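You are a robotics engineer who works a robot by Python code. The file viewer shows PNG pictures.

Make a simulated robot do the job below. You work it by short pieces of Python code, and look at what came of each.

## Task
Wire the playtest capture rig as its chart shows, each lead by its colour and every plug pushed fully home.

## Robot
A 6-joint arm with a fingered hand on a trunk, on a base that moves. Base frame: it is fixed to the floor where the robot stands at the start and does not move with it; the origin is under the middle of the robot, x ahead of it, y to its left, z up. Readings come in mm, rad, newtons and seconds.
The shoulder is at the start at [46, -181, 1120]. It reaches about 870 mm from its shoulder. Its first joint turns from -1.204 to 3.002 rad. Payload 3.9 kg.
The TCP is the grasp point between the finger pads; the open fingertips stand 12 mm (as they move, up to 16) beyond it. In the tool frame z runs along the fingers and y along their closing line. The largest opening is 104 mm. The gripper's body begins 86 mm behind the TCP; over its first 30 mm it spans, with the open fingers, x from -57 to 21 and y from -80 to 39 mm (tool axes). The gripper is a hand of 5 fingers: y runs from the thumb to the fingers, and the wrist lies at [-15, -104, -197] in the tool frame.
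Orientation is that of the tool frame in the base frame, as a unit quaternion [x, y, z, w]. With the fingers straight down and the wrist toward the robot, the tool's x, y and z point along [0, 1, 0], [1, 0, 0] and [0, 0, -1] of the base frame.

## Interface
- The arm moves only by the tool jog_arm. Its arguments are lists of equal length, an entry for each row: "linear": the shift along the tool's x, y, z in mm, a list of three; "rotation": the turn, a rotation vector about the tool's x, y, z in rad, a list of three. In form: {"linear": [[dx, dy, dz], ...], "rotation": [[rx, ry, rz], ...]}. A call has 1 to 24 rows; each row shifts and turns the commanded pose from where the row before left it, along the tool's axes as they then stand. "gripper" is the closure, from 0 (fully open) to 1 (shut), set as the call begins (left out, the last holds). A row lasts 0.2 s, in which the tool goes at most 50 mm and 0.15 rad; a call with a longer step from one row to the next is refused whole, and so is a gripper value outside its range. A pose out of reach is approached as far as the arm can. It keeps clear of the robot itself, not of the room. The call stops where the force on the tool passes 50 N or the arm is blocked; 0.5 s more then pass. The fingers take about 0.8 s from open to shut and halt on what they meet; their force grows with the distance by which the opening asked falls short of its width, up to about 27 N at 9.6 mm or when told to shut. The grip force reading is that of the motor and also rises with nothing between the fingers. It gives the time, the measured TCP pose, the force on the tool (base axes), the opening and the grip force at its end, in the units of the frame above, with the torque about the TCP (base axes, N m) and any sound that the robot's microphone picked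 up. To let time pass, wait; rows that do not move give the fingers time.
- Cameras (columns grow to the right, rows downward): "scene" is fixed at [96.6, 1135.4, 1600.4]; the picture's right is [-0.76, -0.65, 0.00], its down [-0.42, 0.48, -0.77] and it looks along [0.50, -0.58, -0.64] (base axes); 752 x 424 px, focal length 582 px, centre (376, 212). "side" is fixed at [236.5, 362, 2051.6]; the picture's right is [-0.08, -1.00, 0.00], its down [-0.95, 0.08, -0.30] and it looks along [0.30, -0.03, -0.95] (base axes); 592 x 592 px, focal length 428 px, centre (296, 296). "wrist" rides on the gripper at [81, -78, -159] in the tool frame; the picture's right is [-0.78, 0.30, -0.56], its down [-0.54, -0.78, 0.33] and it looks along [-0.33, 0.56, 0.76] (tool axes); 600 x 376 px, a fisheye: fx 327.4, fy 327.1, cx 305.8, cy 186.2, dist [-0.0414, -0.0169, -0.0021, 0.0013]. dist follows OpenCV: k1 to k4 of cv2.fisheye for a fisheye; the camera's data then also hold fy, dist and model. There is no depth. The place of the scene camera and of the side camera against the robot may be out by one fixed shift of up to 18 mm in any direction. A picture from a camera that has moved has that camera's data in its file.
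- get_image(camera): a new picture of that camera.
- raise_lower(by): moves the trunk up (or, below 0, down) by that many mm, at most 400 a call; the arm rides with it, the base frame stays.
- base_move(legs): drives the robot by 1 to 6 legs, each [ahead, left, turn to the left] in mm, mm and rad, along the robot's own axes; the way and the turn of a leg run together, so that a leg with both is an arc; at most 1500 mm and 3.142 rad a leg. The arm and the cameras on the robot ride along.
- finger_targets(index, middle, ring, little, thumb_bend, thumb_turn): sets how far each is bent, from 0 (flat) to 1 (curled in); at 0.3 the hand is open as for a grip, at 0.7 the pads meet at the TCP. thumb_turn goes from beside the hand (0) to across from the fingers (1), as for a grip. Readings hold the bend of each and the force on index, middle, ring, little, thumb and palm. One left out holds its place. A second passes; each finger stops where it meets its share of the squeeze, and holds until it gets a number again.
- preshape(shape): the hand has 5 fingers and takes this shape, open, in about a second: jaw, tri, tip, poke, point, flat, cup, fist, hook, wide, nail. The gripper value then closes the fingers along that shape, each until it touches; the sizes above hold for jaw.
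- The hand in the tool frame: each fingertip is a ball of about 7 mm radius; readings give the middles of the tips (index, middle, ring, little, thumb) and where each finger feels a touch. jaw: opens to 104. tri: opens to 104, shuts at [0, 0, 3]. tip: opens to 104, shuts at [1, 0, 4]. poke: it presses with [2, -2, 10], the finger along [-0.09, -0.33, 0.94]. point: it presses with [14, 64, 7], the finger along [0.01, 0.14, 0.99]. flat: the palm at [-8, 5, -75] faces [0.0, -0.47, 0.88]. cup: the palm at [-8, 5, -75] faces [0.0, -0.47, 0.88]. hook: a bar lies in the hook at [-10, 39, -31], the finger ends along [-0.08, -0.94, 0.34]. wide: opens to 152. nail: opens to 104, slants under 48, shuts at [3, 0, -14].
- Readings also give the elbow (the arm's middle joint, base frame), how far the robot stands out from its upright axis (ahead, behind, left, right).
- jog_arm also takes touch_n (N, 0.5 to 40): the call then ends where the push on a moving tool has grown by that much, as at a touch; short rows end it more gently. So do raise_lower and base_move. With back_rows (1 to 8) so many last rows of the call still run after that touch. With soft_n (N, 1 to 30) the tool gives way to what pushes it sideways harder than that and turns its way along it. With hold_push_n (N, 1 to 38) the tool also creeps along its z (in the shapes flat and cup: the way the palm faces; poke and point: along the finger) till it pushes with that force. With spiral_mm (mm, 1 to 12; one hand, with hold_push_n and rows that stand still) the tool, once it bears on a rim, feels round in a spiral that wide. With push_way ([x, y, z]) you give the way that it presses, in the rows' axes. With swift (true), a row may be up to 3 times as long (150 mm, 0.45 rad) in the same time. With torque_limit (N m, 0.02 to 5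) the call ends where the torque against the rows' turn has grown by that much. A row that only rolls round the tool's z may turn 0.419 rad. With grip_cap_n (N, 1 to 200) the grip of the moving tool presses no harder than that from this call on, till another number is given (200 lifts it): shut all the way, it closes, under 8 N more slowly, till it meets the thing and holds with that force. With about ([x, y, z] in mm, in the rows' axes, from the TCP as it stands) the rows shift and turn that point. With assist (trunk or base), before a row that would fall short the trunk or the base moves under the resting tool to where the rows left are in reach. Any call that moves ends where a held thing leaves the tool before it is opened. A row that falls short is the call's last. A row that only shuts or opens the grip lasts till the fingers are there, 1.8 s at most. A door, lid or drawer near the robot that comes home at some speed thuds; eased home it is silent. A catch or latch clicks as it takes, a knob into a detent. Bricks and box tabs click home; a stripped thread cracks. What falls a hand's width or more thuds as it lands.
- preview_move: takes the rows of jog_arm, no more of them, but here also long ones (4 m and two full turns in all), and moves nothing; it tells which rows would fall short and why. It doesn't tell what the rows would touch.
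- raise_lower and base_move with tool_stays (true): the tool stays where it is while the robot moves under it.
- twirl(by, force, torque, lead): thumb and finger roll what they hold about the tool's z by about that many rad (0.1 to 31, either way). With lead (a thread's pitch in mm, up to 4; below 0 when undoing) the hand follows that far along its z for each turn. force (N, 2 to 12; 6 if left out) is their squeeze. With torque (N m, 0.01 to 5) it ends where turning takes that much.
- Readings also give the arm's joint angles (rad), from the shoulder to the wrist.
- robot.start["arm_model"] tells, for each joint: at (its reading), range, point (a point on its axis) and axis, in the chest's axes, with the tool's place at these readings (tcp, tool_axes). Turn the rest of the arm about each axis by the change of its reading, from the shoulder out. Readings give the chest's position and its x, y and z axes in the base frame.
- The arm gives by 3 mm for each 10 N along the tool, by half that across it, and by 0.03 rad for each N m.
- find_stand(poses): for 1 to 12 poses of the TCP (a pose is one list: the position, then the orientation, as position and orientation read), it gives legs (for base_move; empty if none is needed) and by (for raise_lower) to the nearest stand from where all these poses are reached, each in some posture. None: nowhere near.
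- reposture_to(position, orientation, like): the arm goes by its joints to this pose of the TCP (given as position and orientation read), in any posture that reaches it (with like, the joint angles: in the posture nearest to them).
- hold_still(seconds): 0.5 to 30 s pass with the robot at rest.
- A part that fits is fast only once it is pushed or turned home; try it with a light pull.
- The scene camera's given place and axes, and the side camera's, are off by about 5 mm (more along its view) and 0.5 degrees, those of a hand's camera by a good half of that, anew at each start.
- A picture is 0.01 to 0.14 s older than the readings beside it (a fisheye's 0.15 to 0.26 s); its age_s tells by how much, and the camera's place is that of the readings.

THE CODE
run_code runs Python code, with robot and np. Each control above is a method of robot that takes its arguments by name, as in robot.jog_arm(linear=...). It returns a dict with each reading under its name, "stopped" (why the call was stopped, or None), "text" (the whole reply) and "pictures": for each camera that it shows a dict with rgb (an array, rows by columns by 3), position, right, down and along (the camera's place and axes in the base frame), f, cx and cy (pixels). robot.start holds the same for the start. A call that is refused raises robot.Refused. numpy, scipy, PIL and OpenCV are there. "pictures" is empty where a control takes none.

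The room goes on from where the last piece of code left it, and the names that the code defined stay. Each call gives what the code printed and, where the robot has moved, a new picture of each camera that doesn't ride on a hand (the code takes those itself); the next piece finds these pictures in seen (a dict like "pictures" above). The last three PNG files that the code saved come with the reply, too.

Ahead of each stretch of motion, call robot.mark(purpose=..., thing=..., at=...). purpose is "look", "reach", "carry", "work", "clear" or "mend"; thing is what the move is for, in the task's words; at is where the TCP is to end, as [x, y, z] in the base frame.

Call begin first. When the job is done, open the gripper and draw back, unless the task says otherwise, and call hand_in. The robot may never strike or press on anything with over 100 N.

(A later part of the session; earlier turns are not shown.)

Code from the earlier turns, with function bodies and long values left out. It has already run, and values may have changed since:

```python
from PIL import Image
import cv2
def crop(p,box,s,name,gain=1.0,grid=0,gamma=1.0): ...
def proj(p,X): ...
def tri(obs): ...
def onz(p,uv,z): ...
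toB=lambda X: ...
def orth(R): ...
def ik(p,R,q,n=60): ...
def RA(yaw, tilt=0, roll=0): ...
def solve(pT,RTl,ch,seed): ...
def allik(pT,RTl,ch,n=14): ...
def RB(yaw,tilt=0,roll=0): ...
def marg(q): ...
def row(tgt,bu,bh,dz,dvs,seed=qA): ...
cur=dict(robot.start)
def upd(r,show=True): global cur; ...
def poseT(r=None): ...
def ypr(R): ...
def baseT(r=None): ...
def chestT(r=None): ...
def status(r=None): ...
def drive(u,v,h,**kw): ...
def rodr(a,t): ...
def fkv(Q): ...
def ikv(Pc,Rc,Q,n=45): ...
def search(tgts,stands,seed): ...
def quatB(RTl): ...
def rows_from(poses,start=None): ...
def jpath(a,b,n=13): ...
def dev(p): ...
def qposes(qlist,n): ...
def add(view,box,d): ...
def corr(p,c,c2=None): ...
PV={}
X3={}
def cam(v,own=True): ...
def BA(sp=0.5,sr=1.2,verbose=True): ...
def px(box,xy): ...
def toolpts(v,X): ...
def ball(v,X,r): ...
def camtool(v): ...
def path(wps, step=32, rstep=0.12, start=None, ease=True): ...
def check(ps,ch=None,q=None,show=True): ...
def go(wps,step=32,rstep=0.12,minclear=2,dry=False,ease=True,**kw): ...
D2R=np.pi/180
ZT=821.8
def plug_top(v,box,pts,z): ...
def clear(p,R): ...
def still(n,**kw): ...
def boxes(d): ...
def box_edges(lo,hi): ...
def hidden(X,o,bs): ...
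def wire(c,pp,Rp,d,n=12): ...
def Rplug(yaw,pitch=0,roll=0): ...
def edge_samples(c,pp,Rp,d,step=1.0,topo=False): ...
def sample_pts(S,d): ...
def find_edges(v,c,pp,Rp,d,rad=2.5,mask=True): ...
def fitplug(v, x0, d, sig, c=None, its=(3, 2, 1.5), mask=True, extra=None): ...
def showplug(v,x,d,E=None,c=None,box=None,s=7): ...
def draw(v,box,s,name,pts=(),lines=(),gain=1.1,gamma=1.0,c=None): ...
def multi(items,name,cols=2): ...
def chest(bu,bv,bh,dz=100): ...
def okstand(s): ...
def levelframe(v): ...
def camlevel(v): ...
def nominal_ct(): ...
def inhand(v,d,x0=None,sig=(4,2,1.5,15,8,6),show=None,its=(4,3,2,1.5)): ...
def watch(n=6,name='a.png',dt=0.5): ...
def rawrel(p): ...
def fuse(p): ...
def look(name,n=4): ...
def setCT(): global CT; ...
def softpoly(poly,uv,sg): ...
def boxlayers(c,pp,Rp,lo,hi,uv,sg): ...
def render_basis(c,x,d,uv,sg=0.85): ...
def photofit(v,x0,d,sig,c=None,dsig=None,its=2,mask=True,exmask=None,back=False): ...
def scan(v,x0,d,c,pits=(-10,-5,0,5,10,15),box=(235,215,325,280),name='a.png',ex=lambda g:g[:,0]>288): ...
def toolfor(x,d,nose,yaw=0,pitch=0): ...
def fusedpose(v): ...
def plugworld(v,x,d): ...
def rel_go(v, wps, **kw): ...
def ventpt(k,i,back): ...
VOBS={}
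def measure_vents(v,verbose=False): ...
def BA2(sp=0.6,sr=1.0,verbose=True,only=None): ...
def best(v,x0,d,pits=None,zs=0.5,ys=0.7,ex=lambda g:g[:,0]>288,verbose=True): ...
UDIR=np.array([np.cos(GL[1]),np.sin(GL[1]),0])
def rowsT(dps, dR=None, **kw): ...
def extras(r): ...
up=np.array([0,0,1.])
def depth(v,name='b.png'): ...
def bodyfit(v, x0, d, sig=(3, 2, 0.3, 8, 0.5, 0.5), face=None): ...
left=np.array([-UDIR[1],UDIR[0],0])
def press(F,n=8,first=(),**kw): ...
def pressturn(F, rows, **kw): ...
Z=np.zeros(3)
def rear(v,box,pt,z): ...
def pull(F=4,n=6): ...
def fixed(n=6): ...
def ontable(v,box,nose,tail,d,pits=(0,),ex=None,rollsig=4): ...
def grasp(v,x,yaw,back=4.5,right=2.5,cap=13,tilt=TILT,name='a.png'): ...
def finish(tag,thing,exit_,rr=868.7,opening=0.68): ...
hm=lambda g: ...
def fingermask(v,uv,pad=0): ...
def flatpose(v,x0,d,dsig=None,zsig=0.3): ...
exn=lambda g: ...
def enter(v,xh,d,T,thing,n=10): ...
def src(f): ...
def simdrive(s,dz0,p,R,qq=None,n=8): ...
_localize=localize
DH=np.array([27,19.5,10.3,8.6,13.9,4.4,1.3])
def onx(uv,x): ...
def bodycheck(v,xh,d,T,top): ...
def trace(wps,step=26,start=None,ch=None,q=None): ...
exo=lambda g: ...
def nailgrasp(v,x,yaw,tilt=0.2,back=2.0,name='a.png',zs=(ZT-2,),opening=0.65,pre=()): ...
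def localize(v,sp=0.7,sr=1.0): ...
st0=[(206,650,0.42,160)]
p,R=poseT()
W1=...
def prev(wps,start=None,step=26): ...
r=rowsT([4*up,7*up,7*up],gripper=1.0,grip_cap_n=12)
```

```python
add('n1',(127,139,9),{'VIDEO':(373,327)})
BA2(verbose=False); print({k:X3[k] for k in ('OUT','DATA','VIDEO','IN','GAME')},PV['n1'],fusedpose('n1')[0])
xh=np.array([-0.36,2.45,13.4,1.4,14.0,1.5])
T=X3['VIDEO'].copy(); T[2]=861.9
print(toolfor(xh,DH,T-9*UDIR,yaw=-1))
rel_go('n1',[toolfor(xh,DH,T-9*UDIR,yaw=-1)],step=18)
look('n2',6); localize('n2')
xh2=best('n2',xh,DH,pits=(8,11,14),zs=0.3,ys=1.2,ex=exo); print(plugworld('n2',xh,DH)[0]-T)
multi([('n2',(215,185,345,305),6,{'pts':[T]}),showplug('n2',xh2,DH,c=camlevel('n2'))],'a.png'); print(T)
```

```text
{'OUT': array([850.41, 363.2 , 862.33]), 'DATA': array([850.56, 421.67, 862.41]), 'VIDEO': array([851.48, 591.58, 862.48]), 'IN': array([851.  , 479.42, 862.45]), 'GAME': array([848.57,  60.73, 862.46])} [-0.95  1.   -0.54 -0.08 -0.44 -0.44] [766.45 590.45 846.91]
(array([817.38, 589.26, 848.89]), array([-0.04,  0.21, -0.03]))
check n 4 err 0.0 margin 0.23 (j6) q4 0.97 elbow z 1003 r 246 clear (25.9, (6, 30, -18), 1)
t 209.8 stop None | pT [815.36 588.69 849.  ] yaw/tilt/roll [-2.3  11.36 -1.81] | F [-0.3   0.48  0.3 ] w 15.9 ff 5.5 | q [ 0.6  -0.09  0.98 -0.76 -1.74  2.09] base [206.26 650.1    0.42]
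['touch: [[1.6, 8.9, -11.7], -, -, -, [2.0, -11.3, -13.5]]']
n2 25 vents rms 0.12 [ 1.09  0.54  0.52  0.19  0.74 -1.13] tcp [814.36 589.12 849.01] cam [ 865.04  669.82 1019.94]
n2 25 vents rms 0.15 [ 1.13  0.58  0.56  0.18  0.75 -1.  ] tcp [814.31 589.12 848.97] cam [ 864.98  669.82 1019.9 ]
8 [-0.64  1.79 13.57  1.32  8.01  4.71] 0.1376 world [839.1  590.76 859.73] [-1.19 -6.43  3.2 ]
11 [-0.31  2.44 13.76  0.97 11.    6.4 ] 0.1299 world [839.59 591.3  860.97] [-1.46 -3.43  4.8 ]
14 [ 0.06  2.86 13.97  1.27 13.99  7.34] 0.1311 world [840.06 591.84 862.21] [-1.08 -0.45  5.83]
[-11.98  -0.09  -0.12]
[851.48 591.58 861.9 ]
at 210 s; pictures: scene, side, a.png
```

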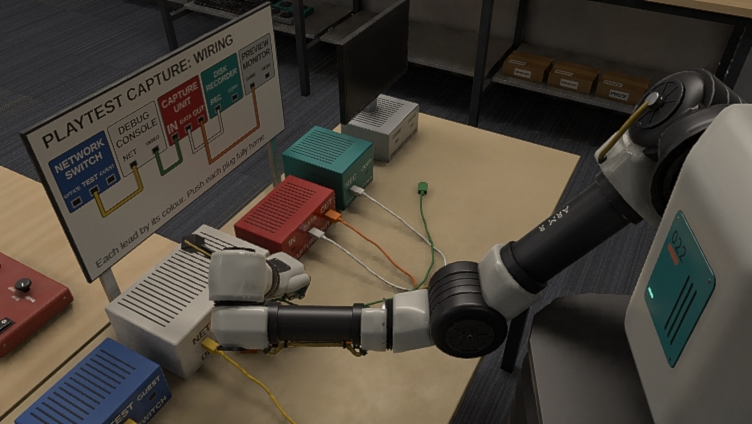

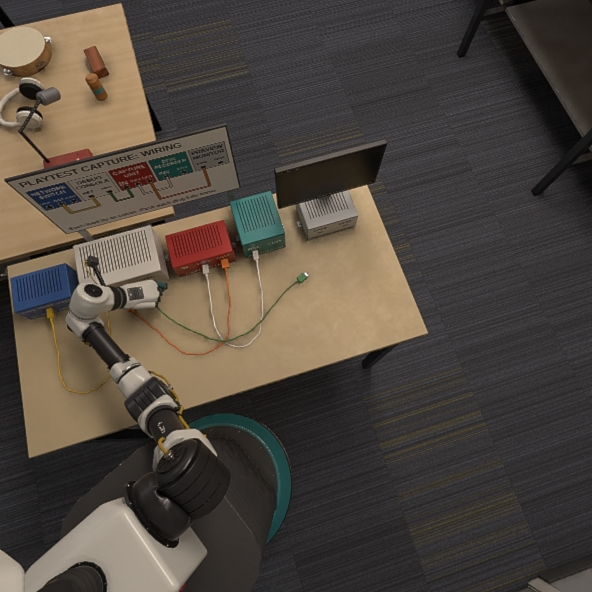

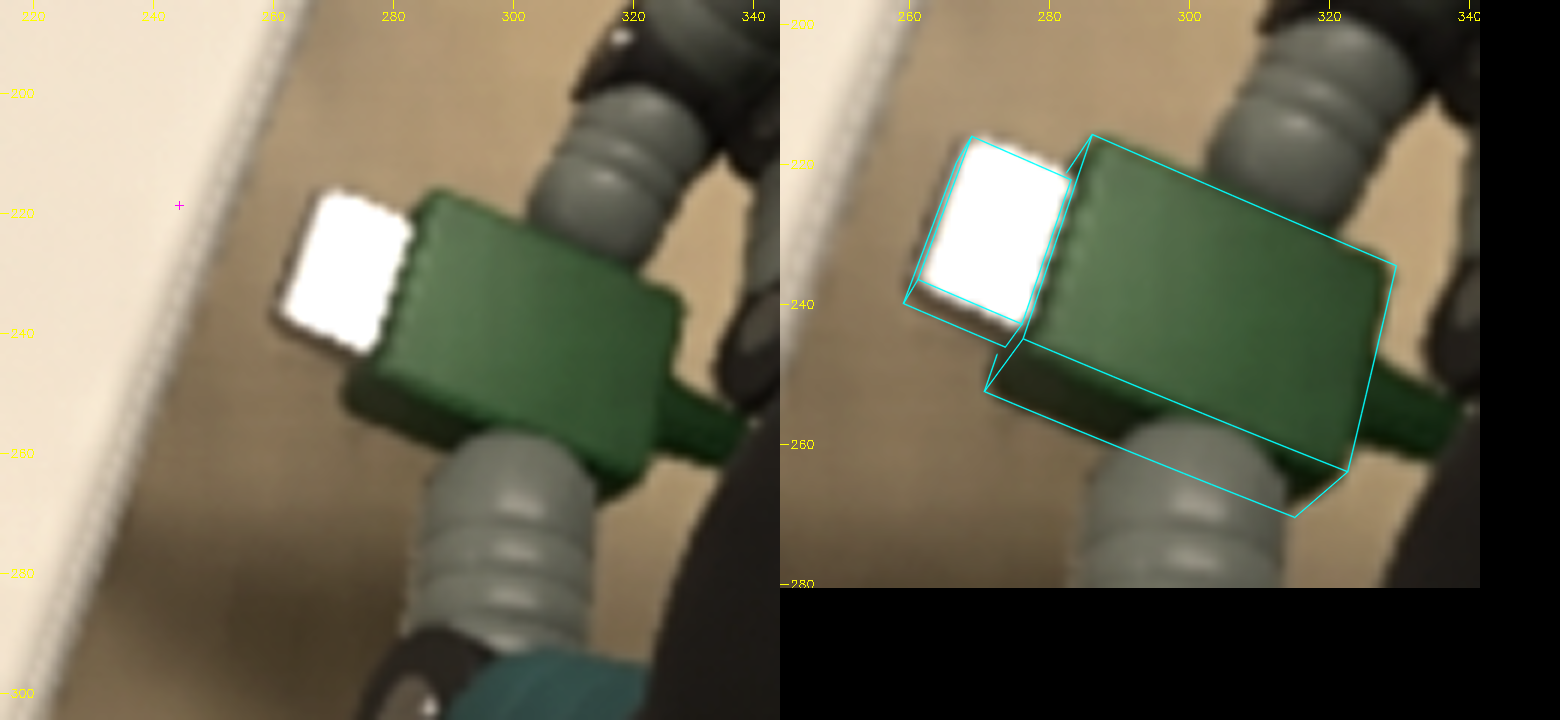

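```python
T[2]=861.7
enter('n2',xh,DH,T,'green plug into VIDEO')
xb=bodycheck('n2e',xh,DH,T,911)
```

```text
check n 4 err 0.0 margin 0.28 (j6) q4 0.92 elbow z 1031 r 290 clear (18.1, (6, 30, -18), 1)
t 210.9 stop None | pT [825.14 588.49 847.4 ] yaw/tilt/roll [-2.43 11.94 -1.97] | F [-0.13  0.34 -0.9 ] w 15.9 ff 5.1 | q [ 0.63 -0.09  0.92 -0.76 -1.71  2.11] base [206.26 650.1    0.42]
['touch: [[1.0, 8.7, -11.8], -, -, -, [2.3, -12.1, -14.6]]']
t 212.3 stop stopped in row 4: the force on the tool changed by as much as was asked; the commanded pose now lies on the row's line, as far along as the tool got | pT [828.04 588.16 849.4 ] yaw/tilt/roll [-2.3  12.06 -1.88] | F [-1.16  0.77  0.  ] w 15.5 ff 7.9 | q [ 0.64 -0.08  0.91 -0.76 -1.71  2.12] base [206.16 650.12   0.42]
[2.9, 15.5, -12.7] [1.9, -17.5, -14.9] [8.6, 0.0, 0.0, 0.1, 9.2, 0.0] torque [ 0.03 -0.04  0.05] ['touch: [[0.3, 10.5, -10.3], -, -, -, [0.3, -11.0, -11.9]]', "stopped in row 4: the force on the tool changed by as much as was asked; the commanded pose now lies on the row's line, as far along as the tool got"]
n2e 27 vents rms 0.13 [ 0.23  0.3  -0.72  0.75  0.95 -0.08] tcp [828.42 589.15 848.76] cam [ 877.01  670.44 1020.01]
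n2e 27 vents rms 0.13 [ 0.3   0.27 -0.73  0.51  0.58 -0.11] tcp [828.42 589.18 848.76] cam [ 876.97  670.41 1020.06]
nose if unmoved [1.97 0.02 0.18] [-0.93  0.26 -0.14]
n2e body [831.05 591.42 861.79   2.3    0.29  -0.15] front [844.54 591.96 861.86]
unmoved [831.35 591.96 861.78] [-0.93  0.26 -0.14] | fitted nose [1.66 0.72 0.2 ]
at 212 s; pictures: scene, side, b.png
```

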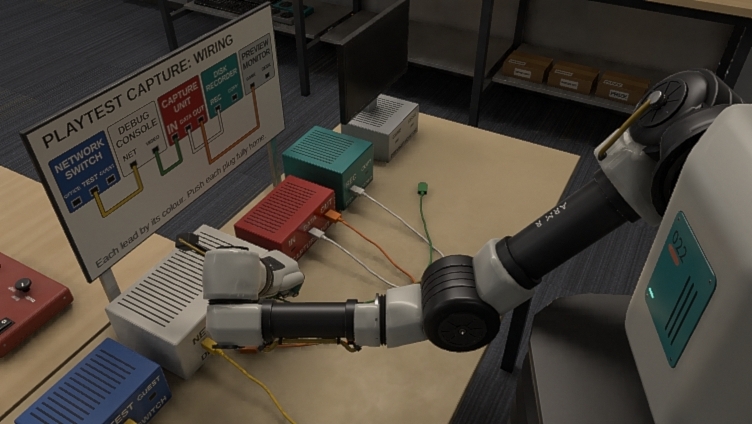

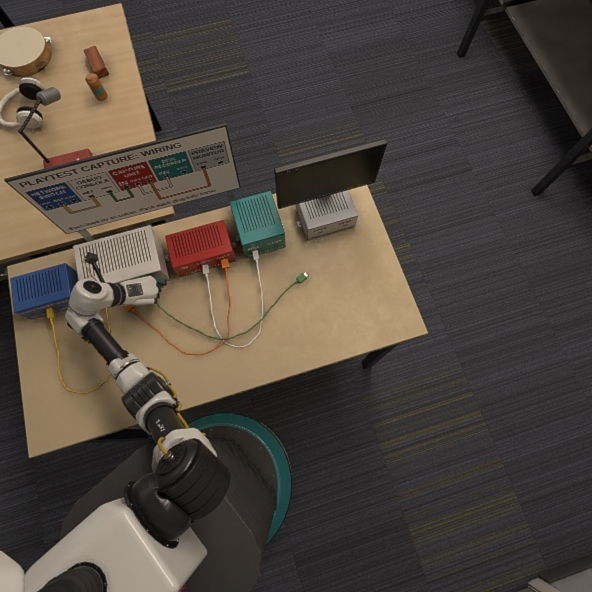

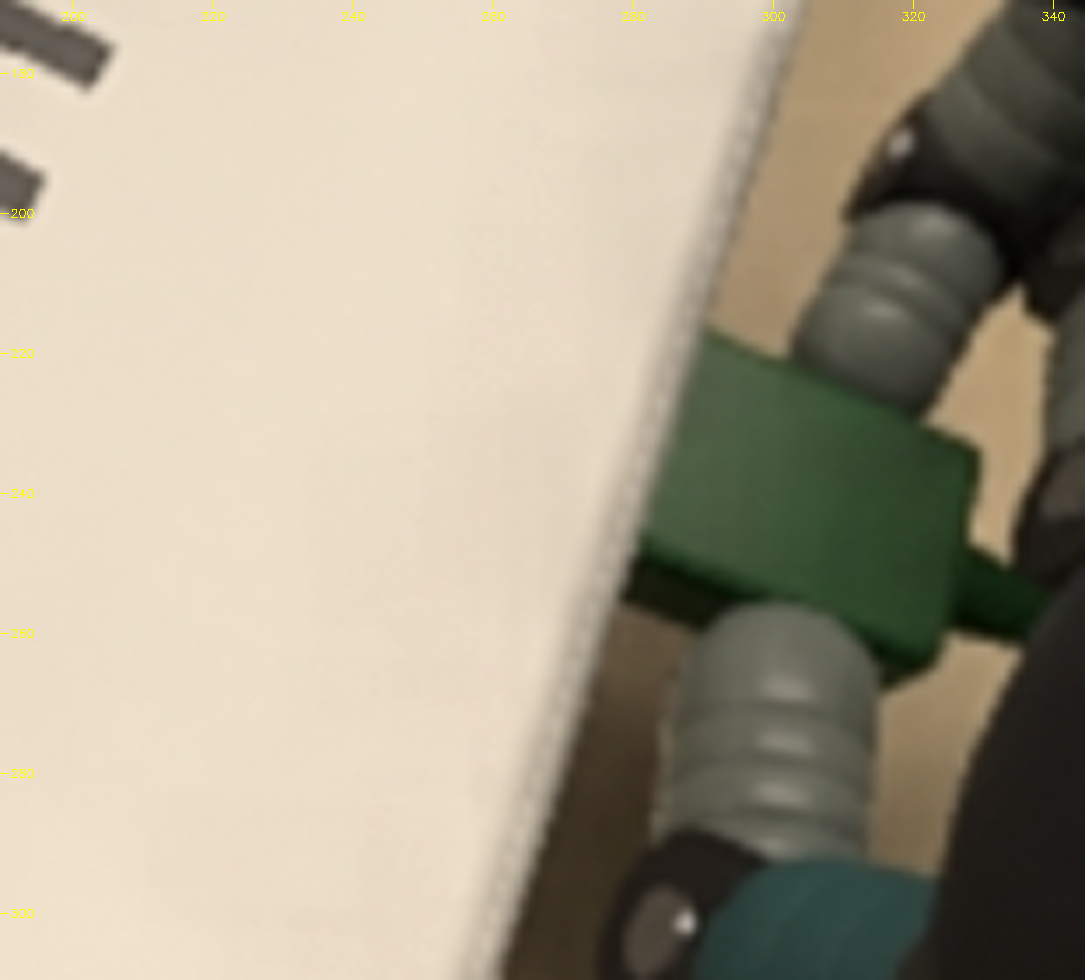

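```python
r=pressturn(17,[(Z,Z)]+[(0.3*left,-0.95*D2R*up)]*6+[(Z,Z)]*6,gripper=1.0,grip_cap_n=20)
depth('n3')
S_,D_=fixed(); crop(D_,(270,250,330,310),12,'a.png',gain=1.2,grid=10); crop(S_,(395,165,455,225),12,'c.png',gain=1.4,grid=10)
```

```text
t 215.2 stop None | pT [839.89 590.37 847.8 ] yaw/tilt/roll [-8.33 11.87 -2.04] | F [-11.     0.26  -0.8 ] w 14.6 ff 19.6 | q [ 0.76 -0.07  0.7  -0.71 -1.71  2.25] base [206.26 650.1    0.42]
[4.5, 15.1, -12.7] [1.1, -16.0, -14.4] [16.8, 0.0, 0.0, 0.0, 16.2, 0.1] torque [ 0.05 -0.14  0.04] ['mean force: [-12.16, -2.75, -0.39]', 'touch: [[1.8, 10.6, -9.1], -, -, -, [1.3, -11.3, -11.2]]', 'heard: snap']
n3 23 vents rms 0.18 [ 0.27  0.58  0.08  1.42  0.46 -0.54] tcp [839.29 590.78 847.44] cam [ 896.85  666.81 1018.33]
n3 23 vents rms 0.20 [ 0.28  0.53  0.08  0.99  0.49 -0.63] tcp [839.26 590.81 847.45] cam [ 896.86  666.76 1018.36]
at 215 s; pictures: scene, side, b.png, a.png, c.png
```

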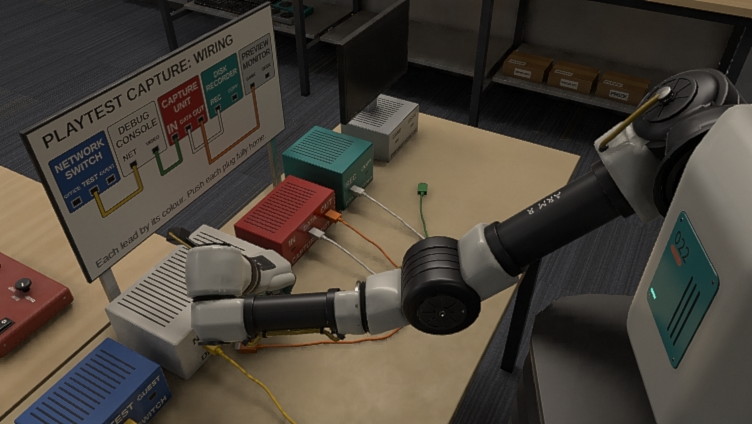

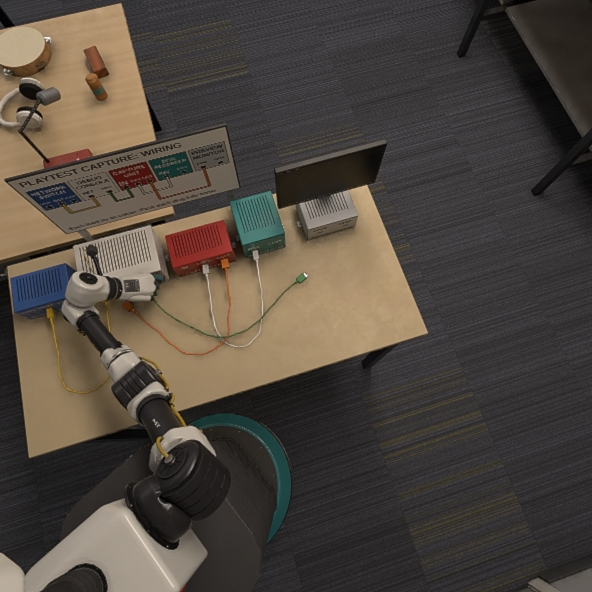

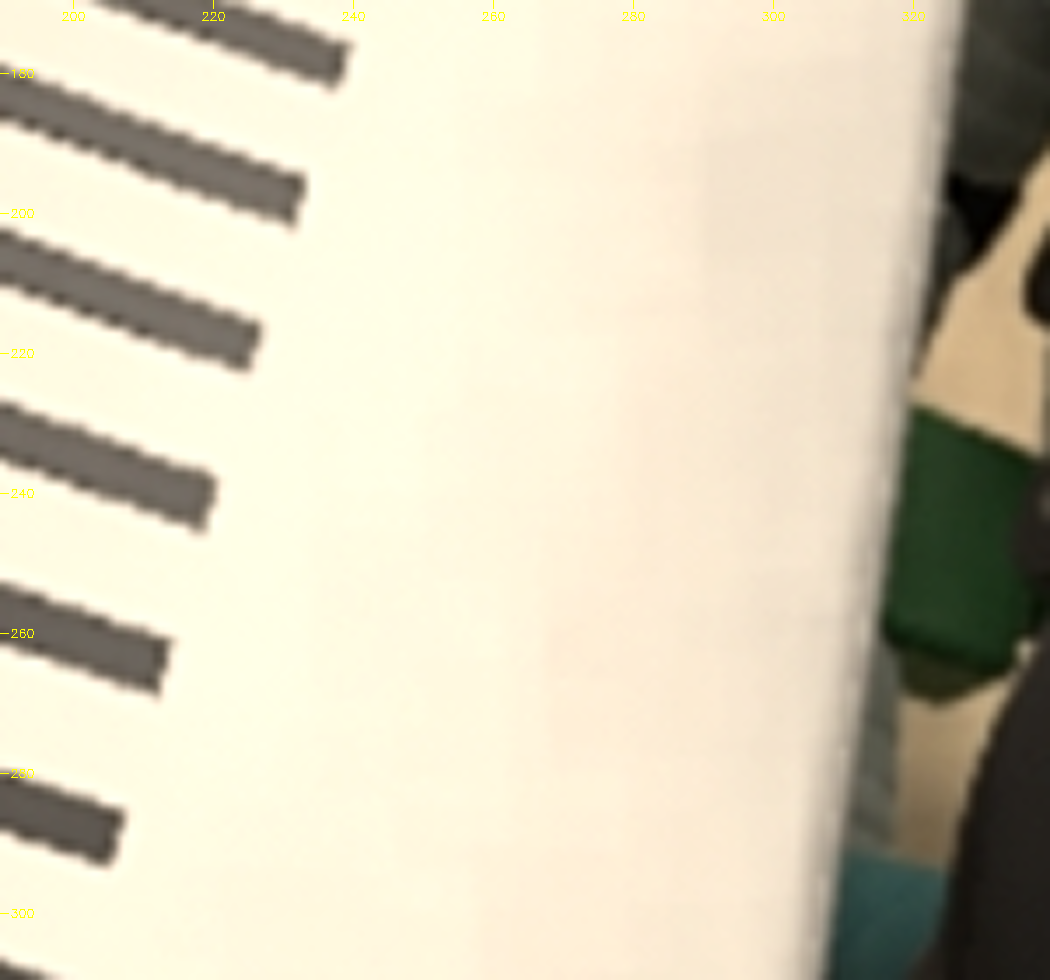

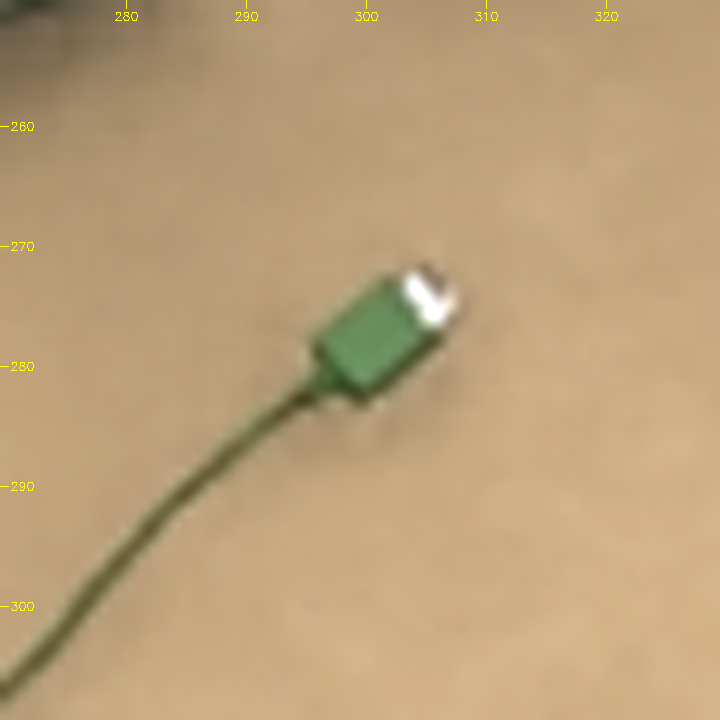

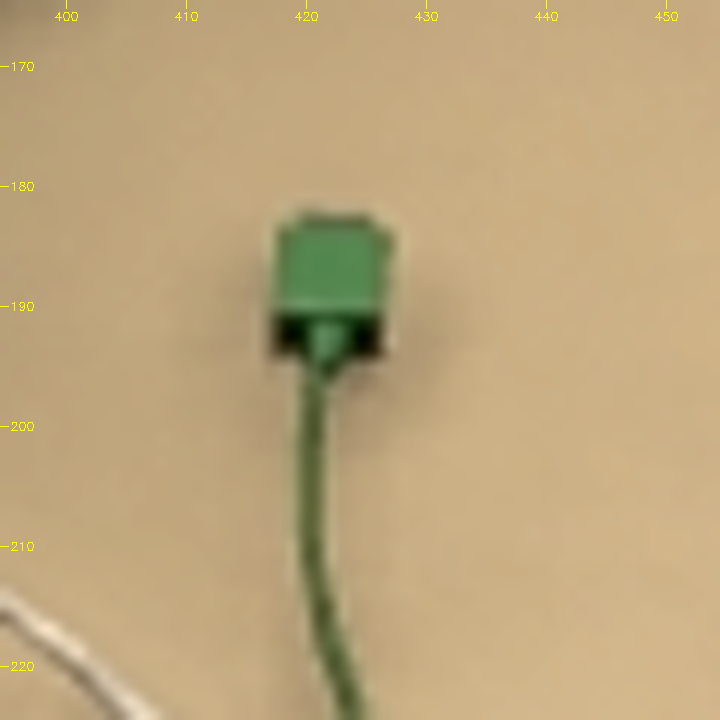

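```python
pD=lambda x,y:(270+x/12,250+y/12); pS=lambda x,y:(395+x/12,165+y/12)
c_,e=tri([(D_,pD(372,333)),(S_,pS(332,268))]); t_,e2=tri([(D_,pD(325,385)),(S_,pS(327,338))]); print(c_,e,t_,e2)
a=onz(D_,pD(430,298),ZT+7); b=onz(D_,pD(338,365),ZT+10); hd=np.degrees(np.arctan2(*(a-b)[[1,0]])); print(a,b,hd,onz(D_,pD(372,333),ZT+10.3))
g2=onz(D_,pD(372,333),ZT+10.3)
p,R=poseT(); p=p+[-5,1,0]
for yw in (hd,hd+8):
    ex_=[((795,520,884),(-6*D2R,0.2,0)),((780,380,886),(-10*D2R,0.2,0)),((765,260,872),(-28*D2R,0.2,0)),((g2[0]-3,g2[1]+6,846),(yw*D2R,0.2,0))]
    print(yw); trace([(p+[-5,0,24],tuple(ypr(R)))]+ex_+[((g2[0],g2[1],813),(yw*D2R,0.2,0))],step=45)
```

```text
[735.75 158.34 831.86] [0.11, 0.11] [728.38 173.58 828.29] [0.98, 0.98]
[741.49 141.08 828.8 ] [730.29 169.12 831.8 ] -68.22367599818259 [735.78 158.38 832.1 ]
-68.22367599818259
[833. 591. 868.] [-8. 12. -2.] 0.0 [ 0.73 -0.07  0.81 -0.72 -1.77  2.2 ] [ 503.  613. 1060.]
[809. 562. 881.] [-7. 12. -1.] 0.0 [ 0.59 -0.04  1.1  -0.71 -1.85  2.07] [ 476.  590. 1028.]
[795. 522. 884.] [-6. 11. -0.] 0.0 [ 0.49  0.03  1.28 -0.65 -1.88  1.98] [ 462.  557. 1009.]
[789. 480. 885.] [-6. 11.  0.] 0.0 [ 0.43  0.12  1.37 -0.58 -1.9   1.96] [ 457.  522. 1000.]
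[785. 437. 886.] [-8. 11.  0.] 0.0 [ 0.38  0.22  1.43 -0.48 -1.91  1.96] [454. 485. 998.]
[781. 394. 886.] [-9. 11.  0.] 0.0 [ 0.33  0.33  1.47 -0.37 -1.92  1.99] [ 452.  447. 1000.]
[777. 351. 885.] [-12.  11.   0.] 0.0 [ 0.28  0.43  1.48 -0.25 -1.93  2.05] [ 450.  410. 1007.]
[772. 309. 880.] [-18.  11.   0.] 0.0 [ 0.25  0.53  1.45 -0.13 -1.93  2.15] [ 451.  380. 1019.]
[768. 274. 875.] [-25.  11.   0.] 0.0 [ 0.25  0.6   1.38 -0.04 -1.93  2.24] [ 455.  361. 1030.]
[762. 249. 870.] [-31.  11.   0.] 0.0 [ 0.26  0.64  1.31  0.02 -1.94  2.33] [ 461.  351. 1039.]
[757. 232. 867.] [-38.  11.   0.] 0.0 [ 0.28  0.66  1.24  0.06 -1.95  2.41] [ 468.  348. 1046.]
[752. 217. 865.] [-44.  11.  -0.] 0.0 [ 0.31  0.68  1.17  0.1  -1.97  2.48] [ 475.  346. 1052.]
[747. 205. 864.] [-51.  11.   0.] 0.0 [ 0.35  0.69  1.09  0.13 -1.98  2.55] [ 484.  346. 1059.]
[741. 193. 861.] [-57.  11.   0.] 0.0 [ 0.4   0.7   1.    0.16 -1.98  2.62] [ 494.  347. 1067.]
[736. 180. 857.] [-64.  11.   0.] 0.0 [ 0.45  0.71  0.88  0.18 -1.96  2.68] [ 505.  350. 1076.]
[734. 161. 834.] [-68.  11.   0.] 0.0 [ 0.58  0.69  0.59  0.11 -1.82  2.67] [ 530.  366. 1092.]
[736. 158. 813.] [-68.  11.   0.] 0.9 [ 0.79  0.66  0.2  -0.03 -1.58  2.65] [ 565.  393. 1124.]
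-60.223675998182586
[833. 591. 868.] [-8. 12. -2.] 0.0 [ 0.73 -0.07  0.8  -0.72 -1.77  2.2 ] [ 503.  613. 1060.]
[809. 563. 881.] [-7. 12. -1.] 0.0 [ 0.59 -0.04  1.09 -0.72 -1.85  2.07] [ 477.  590. 1029.]
[796. 524. 884.] [-6. 11. -0.] 0.0 [ 0.49  0.03  1.27 -0.66 -1.88  1.98] [ 462.  558. 1010.]
[789. 482. 885.] [-6. 11.  0.] 0.0 [ 0.43  0.11  1.37 -0.58 -1.9   1.96] [ 457.  524. 1001.]
[785. 440. 886.] [-8. 11.  0.] 0.0 [ 0.38  0.21  1.43 -0.49 -1.91  1.96] [454. 488. 998.]
[782. 398. 886.] [-9. 11.  0.] 0.0 [ 0.33  0.32  1.47 -0.38 -1.92  1.99] [ 452.  450. 1000.]
[777. 356. 885.] [-12.  11.   0.] 0.0 [ 0.28  0.42  1.49 -0.26 -1.93  2.04] [ 450.  413. 1006.]
[773. 314. 881.] [-18.  11.   0.] 0.0 [ 0.25  0.52  1.45 -0.15 -1.93  2.14] [ 451.  383. 1017.]
[768. 279. 875.] [-24.  11.   0.] 0.0 [ 0.25  0.59  1.39 -0.06 -1.93  2.23] [ 455.  363. 1029.]
[763. 250. 870.] [-30.  11.   0.] 0.0 [ 0.25  0.64  1.32  0.01 -1.93  2.32] [ 460.  351. 1038.]
[757. 230. 867.] [-37.  11.   0.] 0.0 [ 0.27  0.67  1.26  0.07 -1.94  2.4 ] [ 465.  345. 1046.]
[750. 213. 865.] [-43.  11.   0.] 0.0 [ 0.29  0.69  1.19  0.11 -1.96  2.47] [ 471.  341. 1053.]
[744. 197. 862.] [-50.  11.   0.] 0.0 [ 0.32  0.71  1.11  0.15 -1.96  2.54] [ 479.  339. 1060.]
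[737. 181. 857.] [-56.  11.   0.] 0.0 [ 0.36  0.73  1.01  0.18 -1.95  2.6 ] [ 487.  339. 1067.]
[734. 161. 834.] [-60.  11.   0.] 0.0 [ 0.44  0.71  0.79  0.15 -1.84  2.61] [ 503.  350. 1074.]
[736. 158. 813.] [-60.  11.   0.] 0.0 [ 0.52  0.68  0.62  0.08 -1.73  2.59] [ 518.  366. 1079.]
at 215 s; pictures: none, as the robot has not moved
```

```python
ex_=[((795,520,884),(-3*D2R,0.2,0)),((782,380,884),(-4*D2R,0.2,0)),((768,262,871),(-20*D2R,0.2,0)),((734,163,845),(-58*D2R,0.2,0))]
p,R=poseT(); W=[(p+[-10,0,24],tuple(ypr(R)))]+ex_
em,mm,cl,q=check(path(W,step=26)); assert prev(W) and em<1
ok=finish('p0','green plug in VIDEO',ex_,opening=0.66)
multi([('p0',(0,0,600,376),2,{})],'a.png',cols=1)
```

```text
check n 21 err 0.0 margin 0.12 (j6) q4 0.76 elbow z 995 r 285 clear (2.8, (2, -42, -26), 1)
every row is in reach
t 216.9 stop None | pT [835.7  589.96 849.7 ] yaw/tilt/roll [-8.1  11.98 -2.06] | F [ 3.76  0.81 -2.2 ] w 14.2 ff 19.9 | q [ 0.72 -0.08  0.77 -0.72 -1.73  2.23] base [206.26 650.1    0.42]
[5.4, 13.7, -13.2] [5.2, -16.9, -15.6] [16.5, 0.1, 0.0, 0.0, 17.6, 0.1] torque [-0.04  0.06  0.03] ['mean force: [2.0, 1.06, -1.14]', 'touch: [[5.7, 8.8, -10.0], -, -, -, [4.0, -10.7, -10.9]]']
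pull force [ 3.76  0.81 -2.2 ] went back [ 4.19  0.41 -1.9 ]
t 218.2 stop None | pT [834.76 590.78 849.8 ] yaw/tilt/roll [-8.22 12.1  -2.05] | F [-0.25 -0.66 -0.1 ] w 35.8 ff 0.0 | q [ 0.72 -0.08  0.77 -0.72 -1.73  2.24] base [206.16 650.12   0.42]
[0.0, 0.0, 0.0, 0.0, 0.0, 0.1] [1.6, 24.6, -14.3] [2.1, -26.4, -14.9] []
check n 21 err 0.0 margin 0.11 (j6) q4 0.82 elbow z 993 r 282 clear (5.9, (2, -42, -26), 1)
t 222.8 stop None | pT [734.14 162.19 845.7 ] yaw/tilt/roll [-57.94  11.37  -0.08] | F [-0.29  0.06 -0.5 ] w 35.3 ff 0.0 | q [ 0.35  0.74  0.97  0.2  -1.92  2.62] base [206.26 650.1    0.42]
p0 few vents
at 223 s; pictures: scene, side, a.png
```

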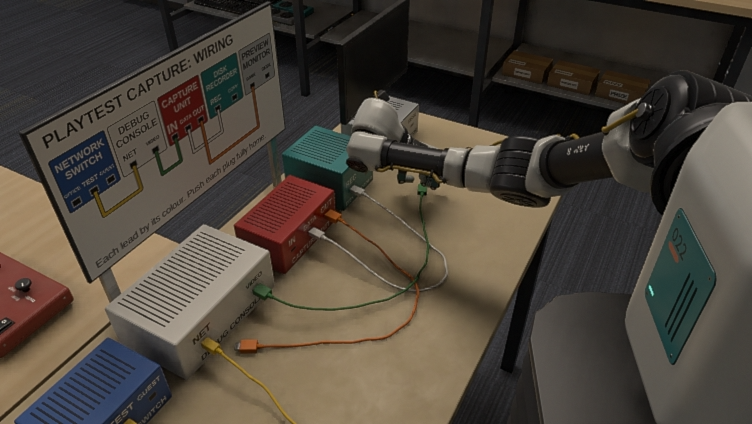

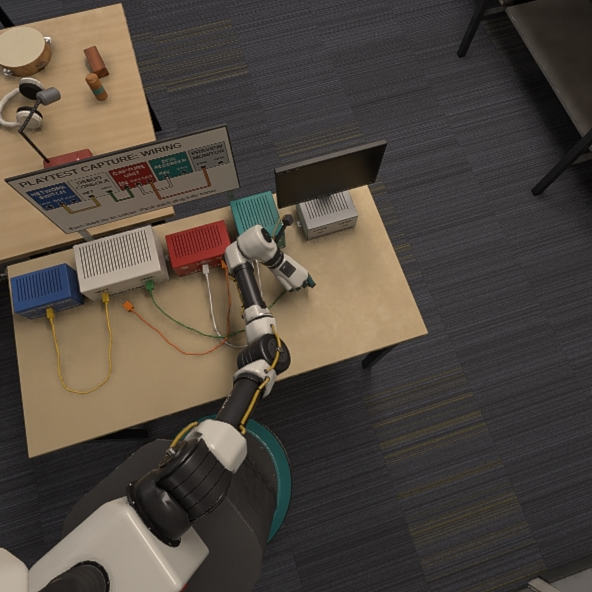

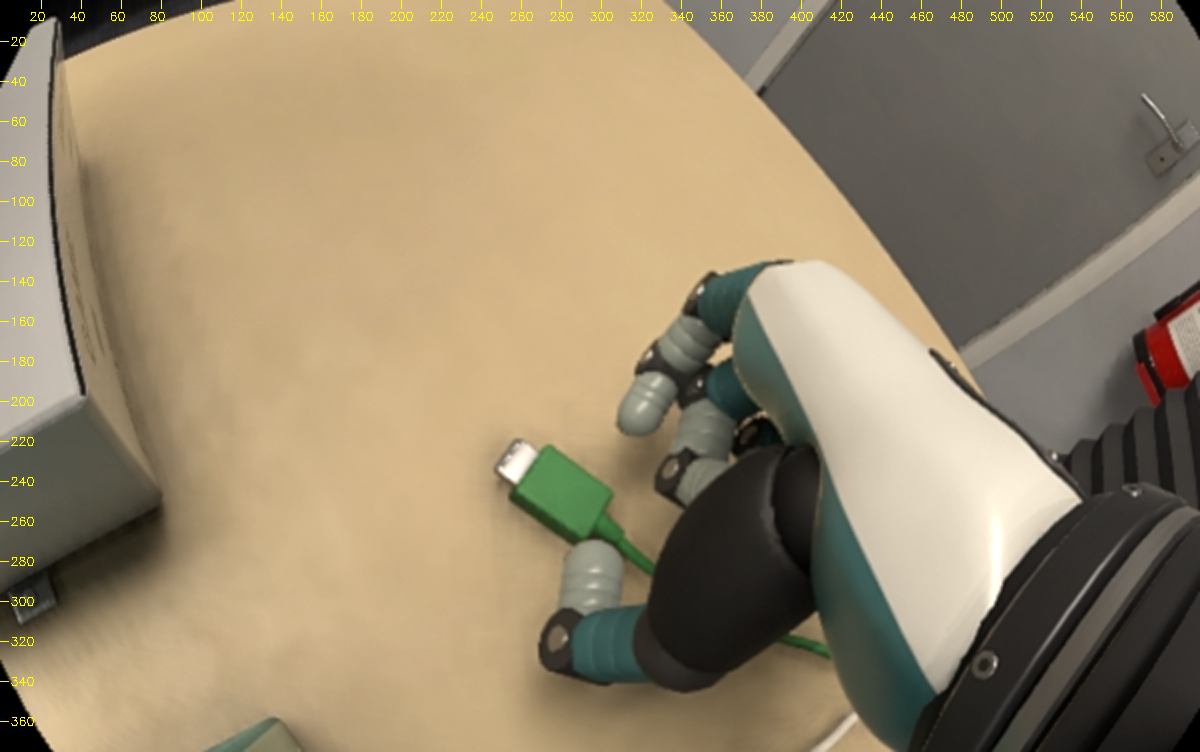

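```python
xo,xl,_=flatpose('p0',np.r_[g2[0],g2[1],ZT+5.15,-69,0,0],DH)
xo=ontable('p0',(0,0,2),(507,450),(597,517),DH)
multi([showplug('p0',xo,DH,c=cam('p0'),s=9),('p0',(235,205,315,285),9,{'gain':0.9})],'a.png')
for yw in (-60,-62,-64):
    a=np.array([np.cos(yw*D2R),np.sin(yw*D2R),0]); print(yw); trace([(np.r_[xo[:2],812]-2.2*a,(yw*D2R,0.2,0))],step=30)
```

```text
p0 [735.45 155.04 827.13 -69.79   0.     0.91] [27.  19.5 10.3  8.6 13.9  4.4  1.3] 0.143 in hand [ 11.3   -3.41 -16.   -12.21  14.05   4.01]
0 [735.42 155.04 827.07 -69.79   0.     0.89] 0.1435
-60
[734. 160. 829.] [-59.  11.  -0.] 0.0 [ 0.42  0.71  0.82  0.15 -1.83  2.6 ] [ 501.  346. 1070.]
[734. 157. 812.] [-60.  11.   0.] 0.0 [ 0.48  0.68  0.68  0.1  -1.75  2.6 ] [ 512.  358. 1073.]
-62
[734. 160. 829.] [-60.  11.  -0.] 0.0 [ 0.44  0.71  0.79  0.14 -1.83  2.61] [ 504.  348. 1071.]
[734. 157. 812.] [-62.  11.   0.] 0.0 [ 0.52  0.68  0.63  0.09 -1.75  2.61] [ 520.  363. 1078.]
-64
[734. 160. 829.] [-61.  11.  -0.] 0.0 [ 0.45  0.7   0.77  0.14 -1.83  2.61] [ 507.  350. 1073.]
[734. 157. 812.] [-64.  11.   0.] 0.0 [ 0.56  0.67  0.56  0.08 -1.73  2.63] [ 528.  368. 1084.]
at 223 s; pictures: a.png
```

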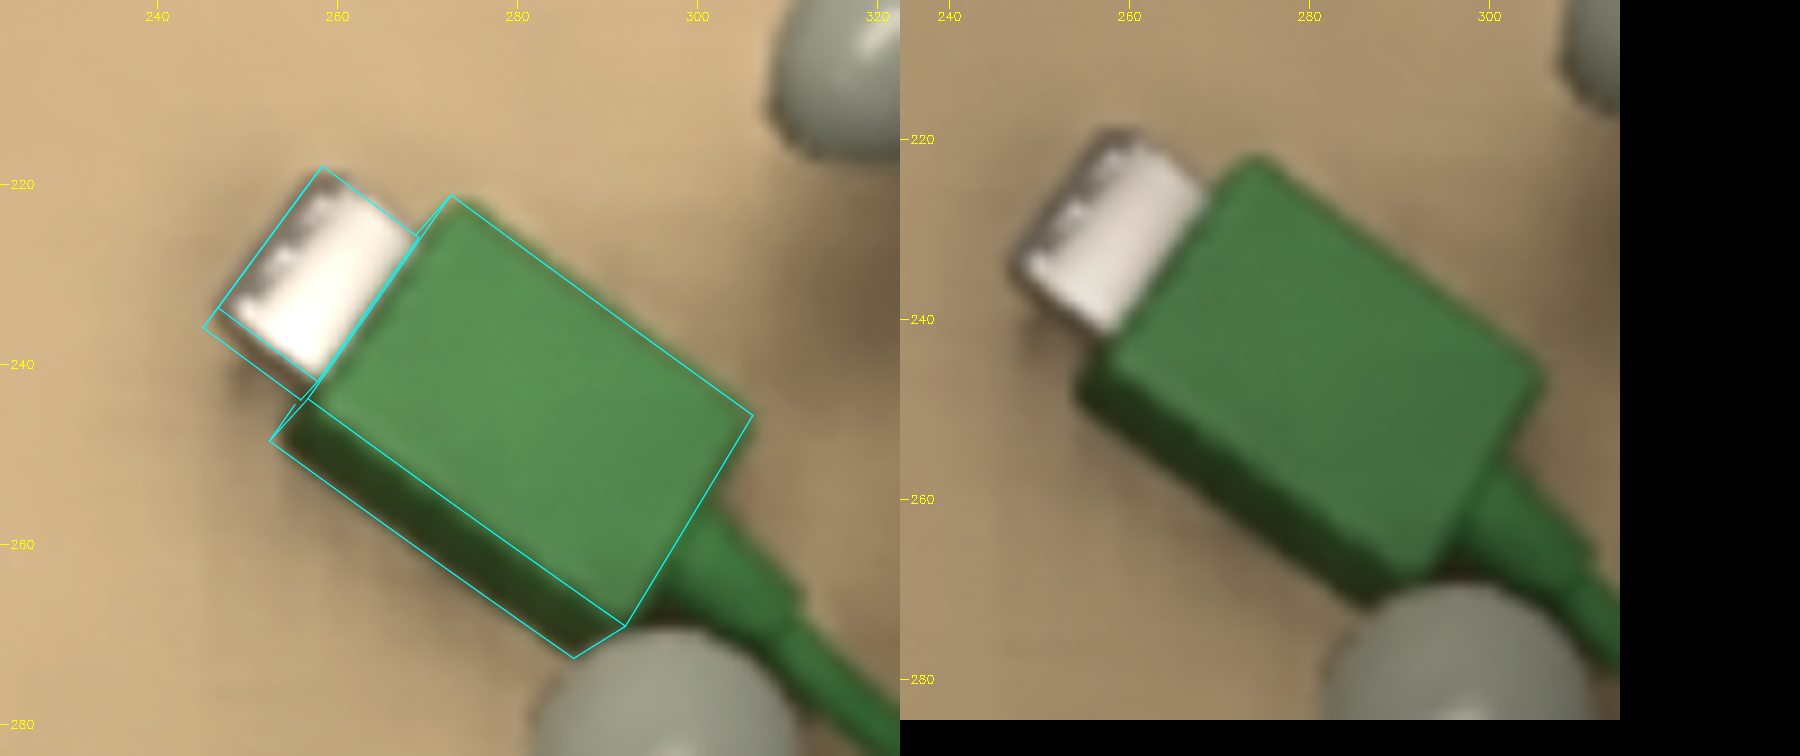

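```python
xo2=ontable('p0',(0,0,2),(507,450),(597,517),DH,pits=(-16,-12,-8,-4,0,4))
S_,D_=fixed(10)
def both(x,d,name,s=14,r=18):
    ims=[]
    for c in (S_,D_):
        m=proj(c,x[:3]).astype(int); box=np.array([m[0]-r,m[1]-r,m[0]+r,m[1]+r])
        for w in (1,0):
            a=crop(c,tuple(box),s,None,1.3)
            if w:
                for Ln in wire(c,x[:3],Rplug(*x[3:]*D2R),d): cv2.polylines(a,[((proj(c,np.array(Ln))-box[:2])*s*16).round().astype(np.int32)],False,(0,255,255),1,cv2.LINE_AA,4)
            ims.append(a)
    Image.fromarray(np.vstack([np.hstack(ims[:2]),np.hstack(ims[2:])])).save(name)
both(xo2,DH,'b.png'); multi([showplug('p0',xo2,DH,c=cam('p0'),s=9),('p0',(200,180,440,360),4,{'gain':1.0})],'a.png')
```

```text
-16 [736.54 155.89 830.44 -76.41 -15.95  -0.57] 0.1508
-12 [736.25 155.8  829.65 -74.73 -11.97   0.11] 0.1404
-8 [735.98 155.61 828.82 -73.06  -7.99   0.61] 0.1363
-4 [735.73 155.36 827.96 -71.62  -4.03   0.93] 0.1369
0 [735.42 155.04 827.07 -69.79   0.     0.89] 0.1435
4 [735.92 155.04 827.95 -68.54   3.94   1.08] 0.1439
at 223 s; pictures: b.png, a.png
```

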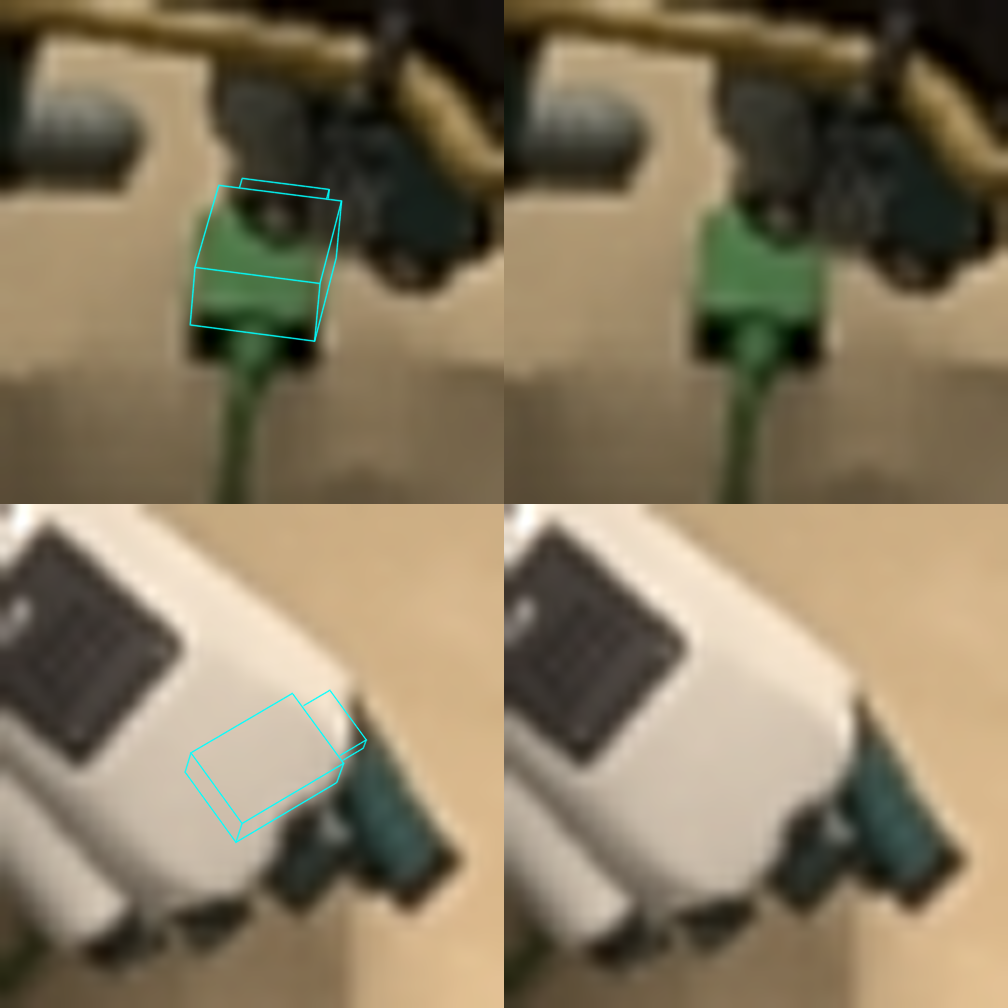

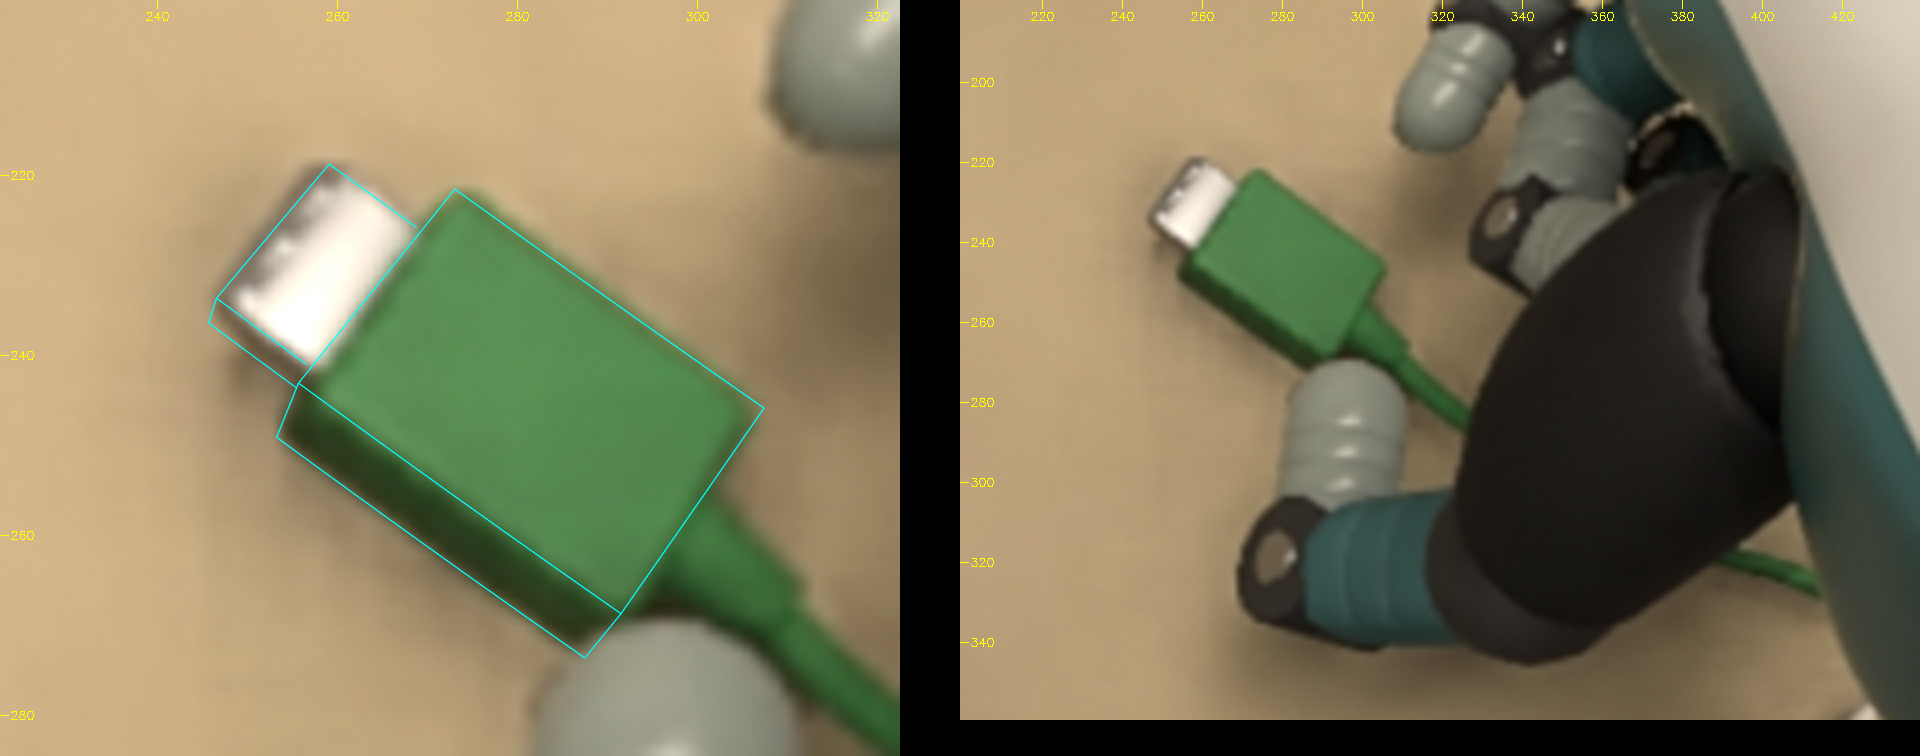

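```python
robot.mark(purpose='reach',thing='second green plug',at=toB([734.7,158,813.5]).tolist())
nailgrasp('p0',np.r_[735.7,156.0],-63.0,back=2.0)
```

```text
check n 5 err 0.0 margin 0.12 (j6) q4 0.66 elbow z 1070 r 428 clear (46.7, (-15, -104, -197), 3)
t 224.9 stop None | pT [734.84 157.94 819.1 ] yaw/tilt/roll [-62.7   11.64  -0.23] | F [ 0.1  -0.02  0.3 ] w 37.2 ff 0.1 | q [ 0.48  0.69  0.72  0.13 -1.81  2.63] base [206.26 650.1    0.42]
t 226.6 stop None | pT [734.4  157.32 812.8 ] yaw/tilt/roll [-62.69  11.6   -0.13] | F [0.34 0.13 5.2 ] w 37.5 ff 0.1 | q [ 0.5   0.68  0.67  0.11 -1.78  2.63] base [206.16 650.12   0.42]
[1.9, 25.6, -14.3] [1.8, -25.9, -15.8] [1.7, 0.0, 0.0, 0.1, 3.6, 0.1] torque [ 0.04 -0.01  0.  ] ['mean force: [-0.11, -0.27, 0.97]', 'touch: [[-2.8, 21.8, -8.3], -, -, -, [-3.0, -28.6, -7.6]]']
t 227.8 stop None | pT [734.58 157.69 813.3 ] yaw/tilt/roll [-63.09  11.55   0.01] | F [0.3  0.45 3.6 ] w 16.6 ff 4.6 | q [ 0.5   0.69  0.68  0.12 -1.78  2.64] base [206.26 650.1    0.42]
[2.8, 13.5, -12.9] [3.0, -19.4, -15.3] [3.7, 0.1, 0.0, 0.0, 3.9, 0.1] torque [-0.   -0.02  0.01] ['mean force: [0.11, 0.47, 2.91]', 'touch: [[2.6, 10.3, -11.0], -, -, -, [0.7, -14.3, -13.0]]']
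at 228 s; pictures: scene, side, a.png
```

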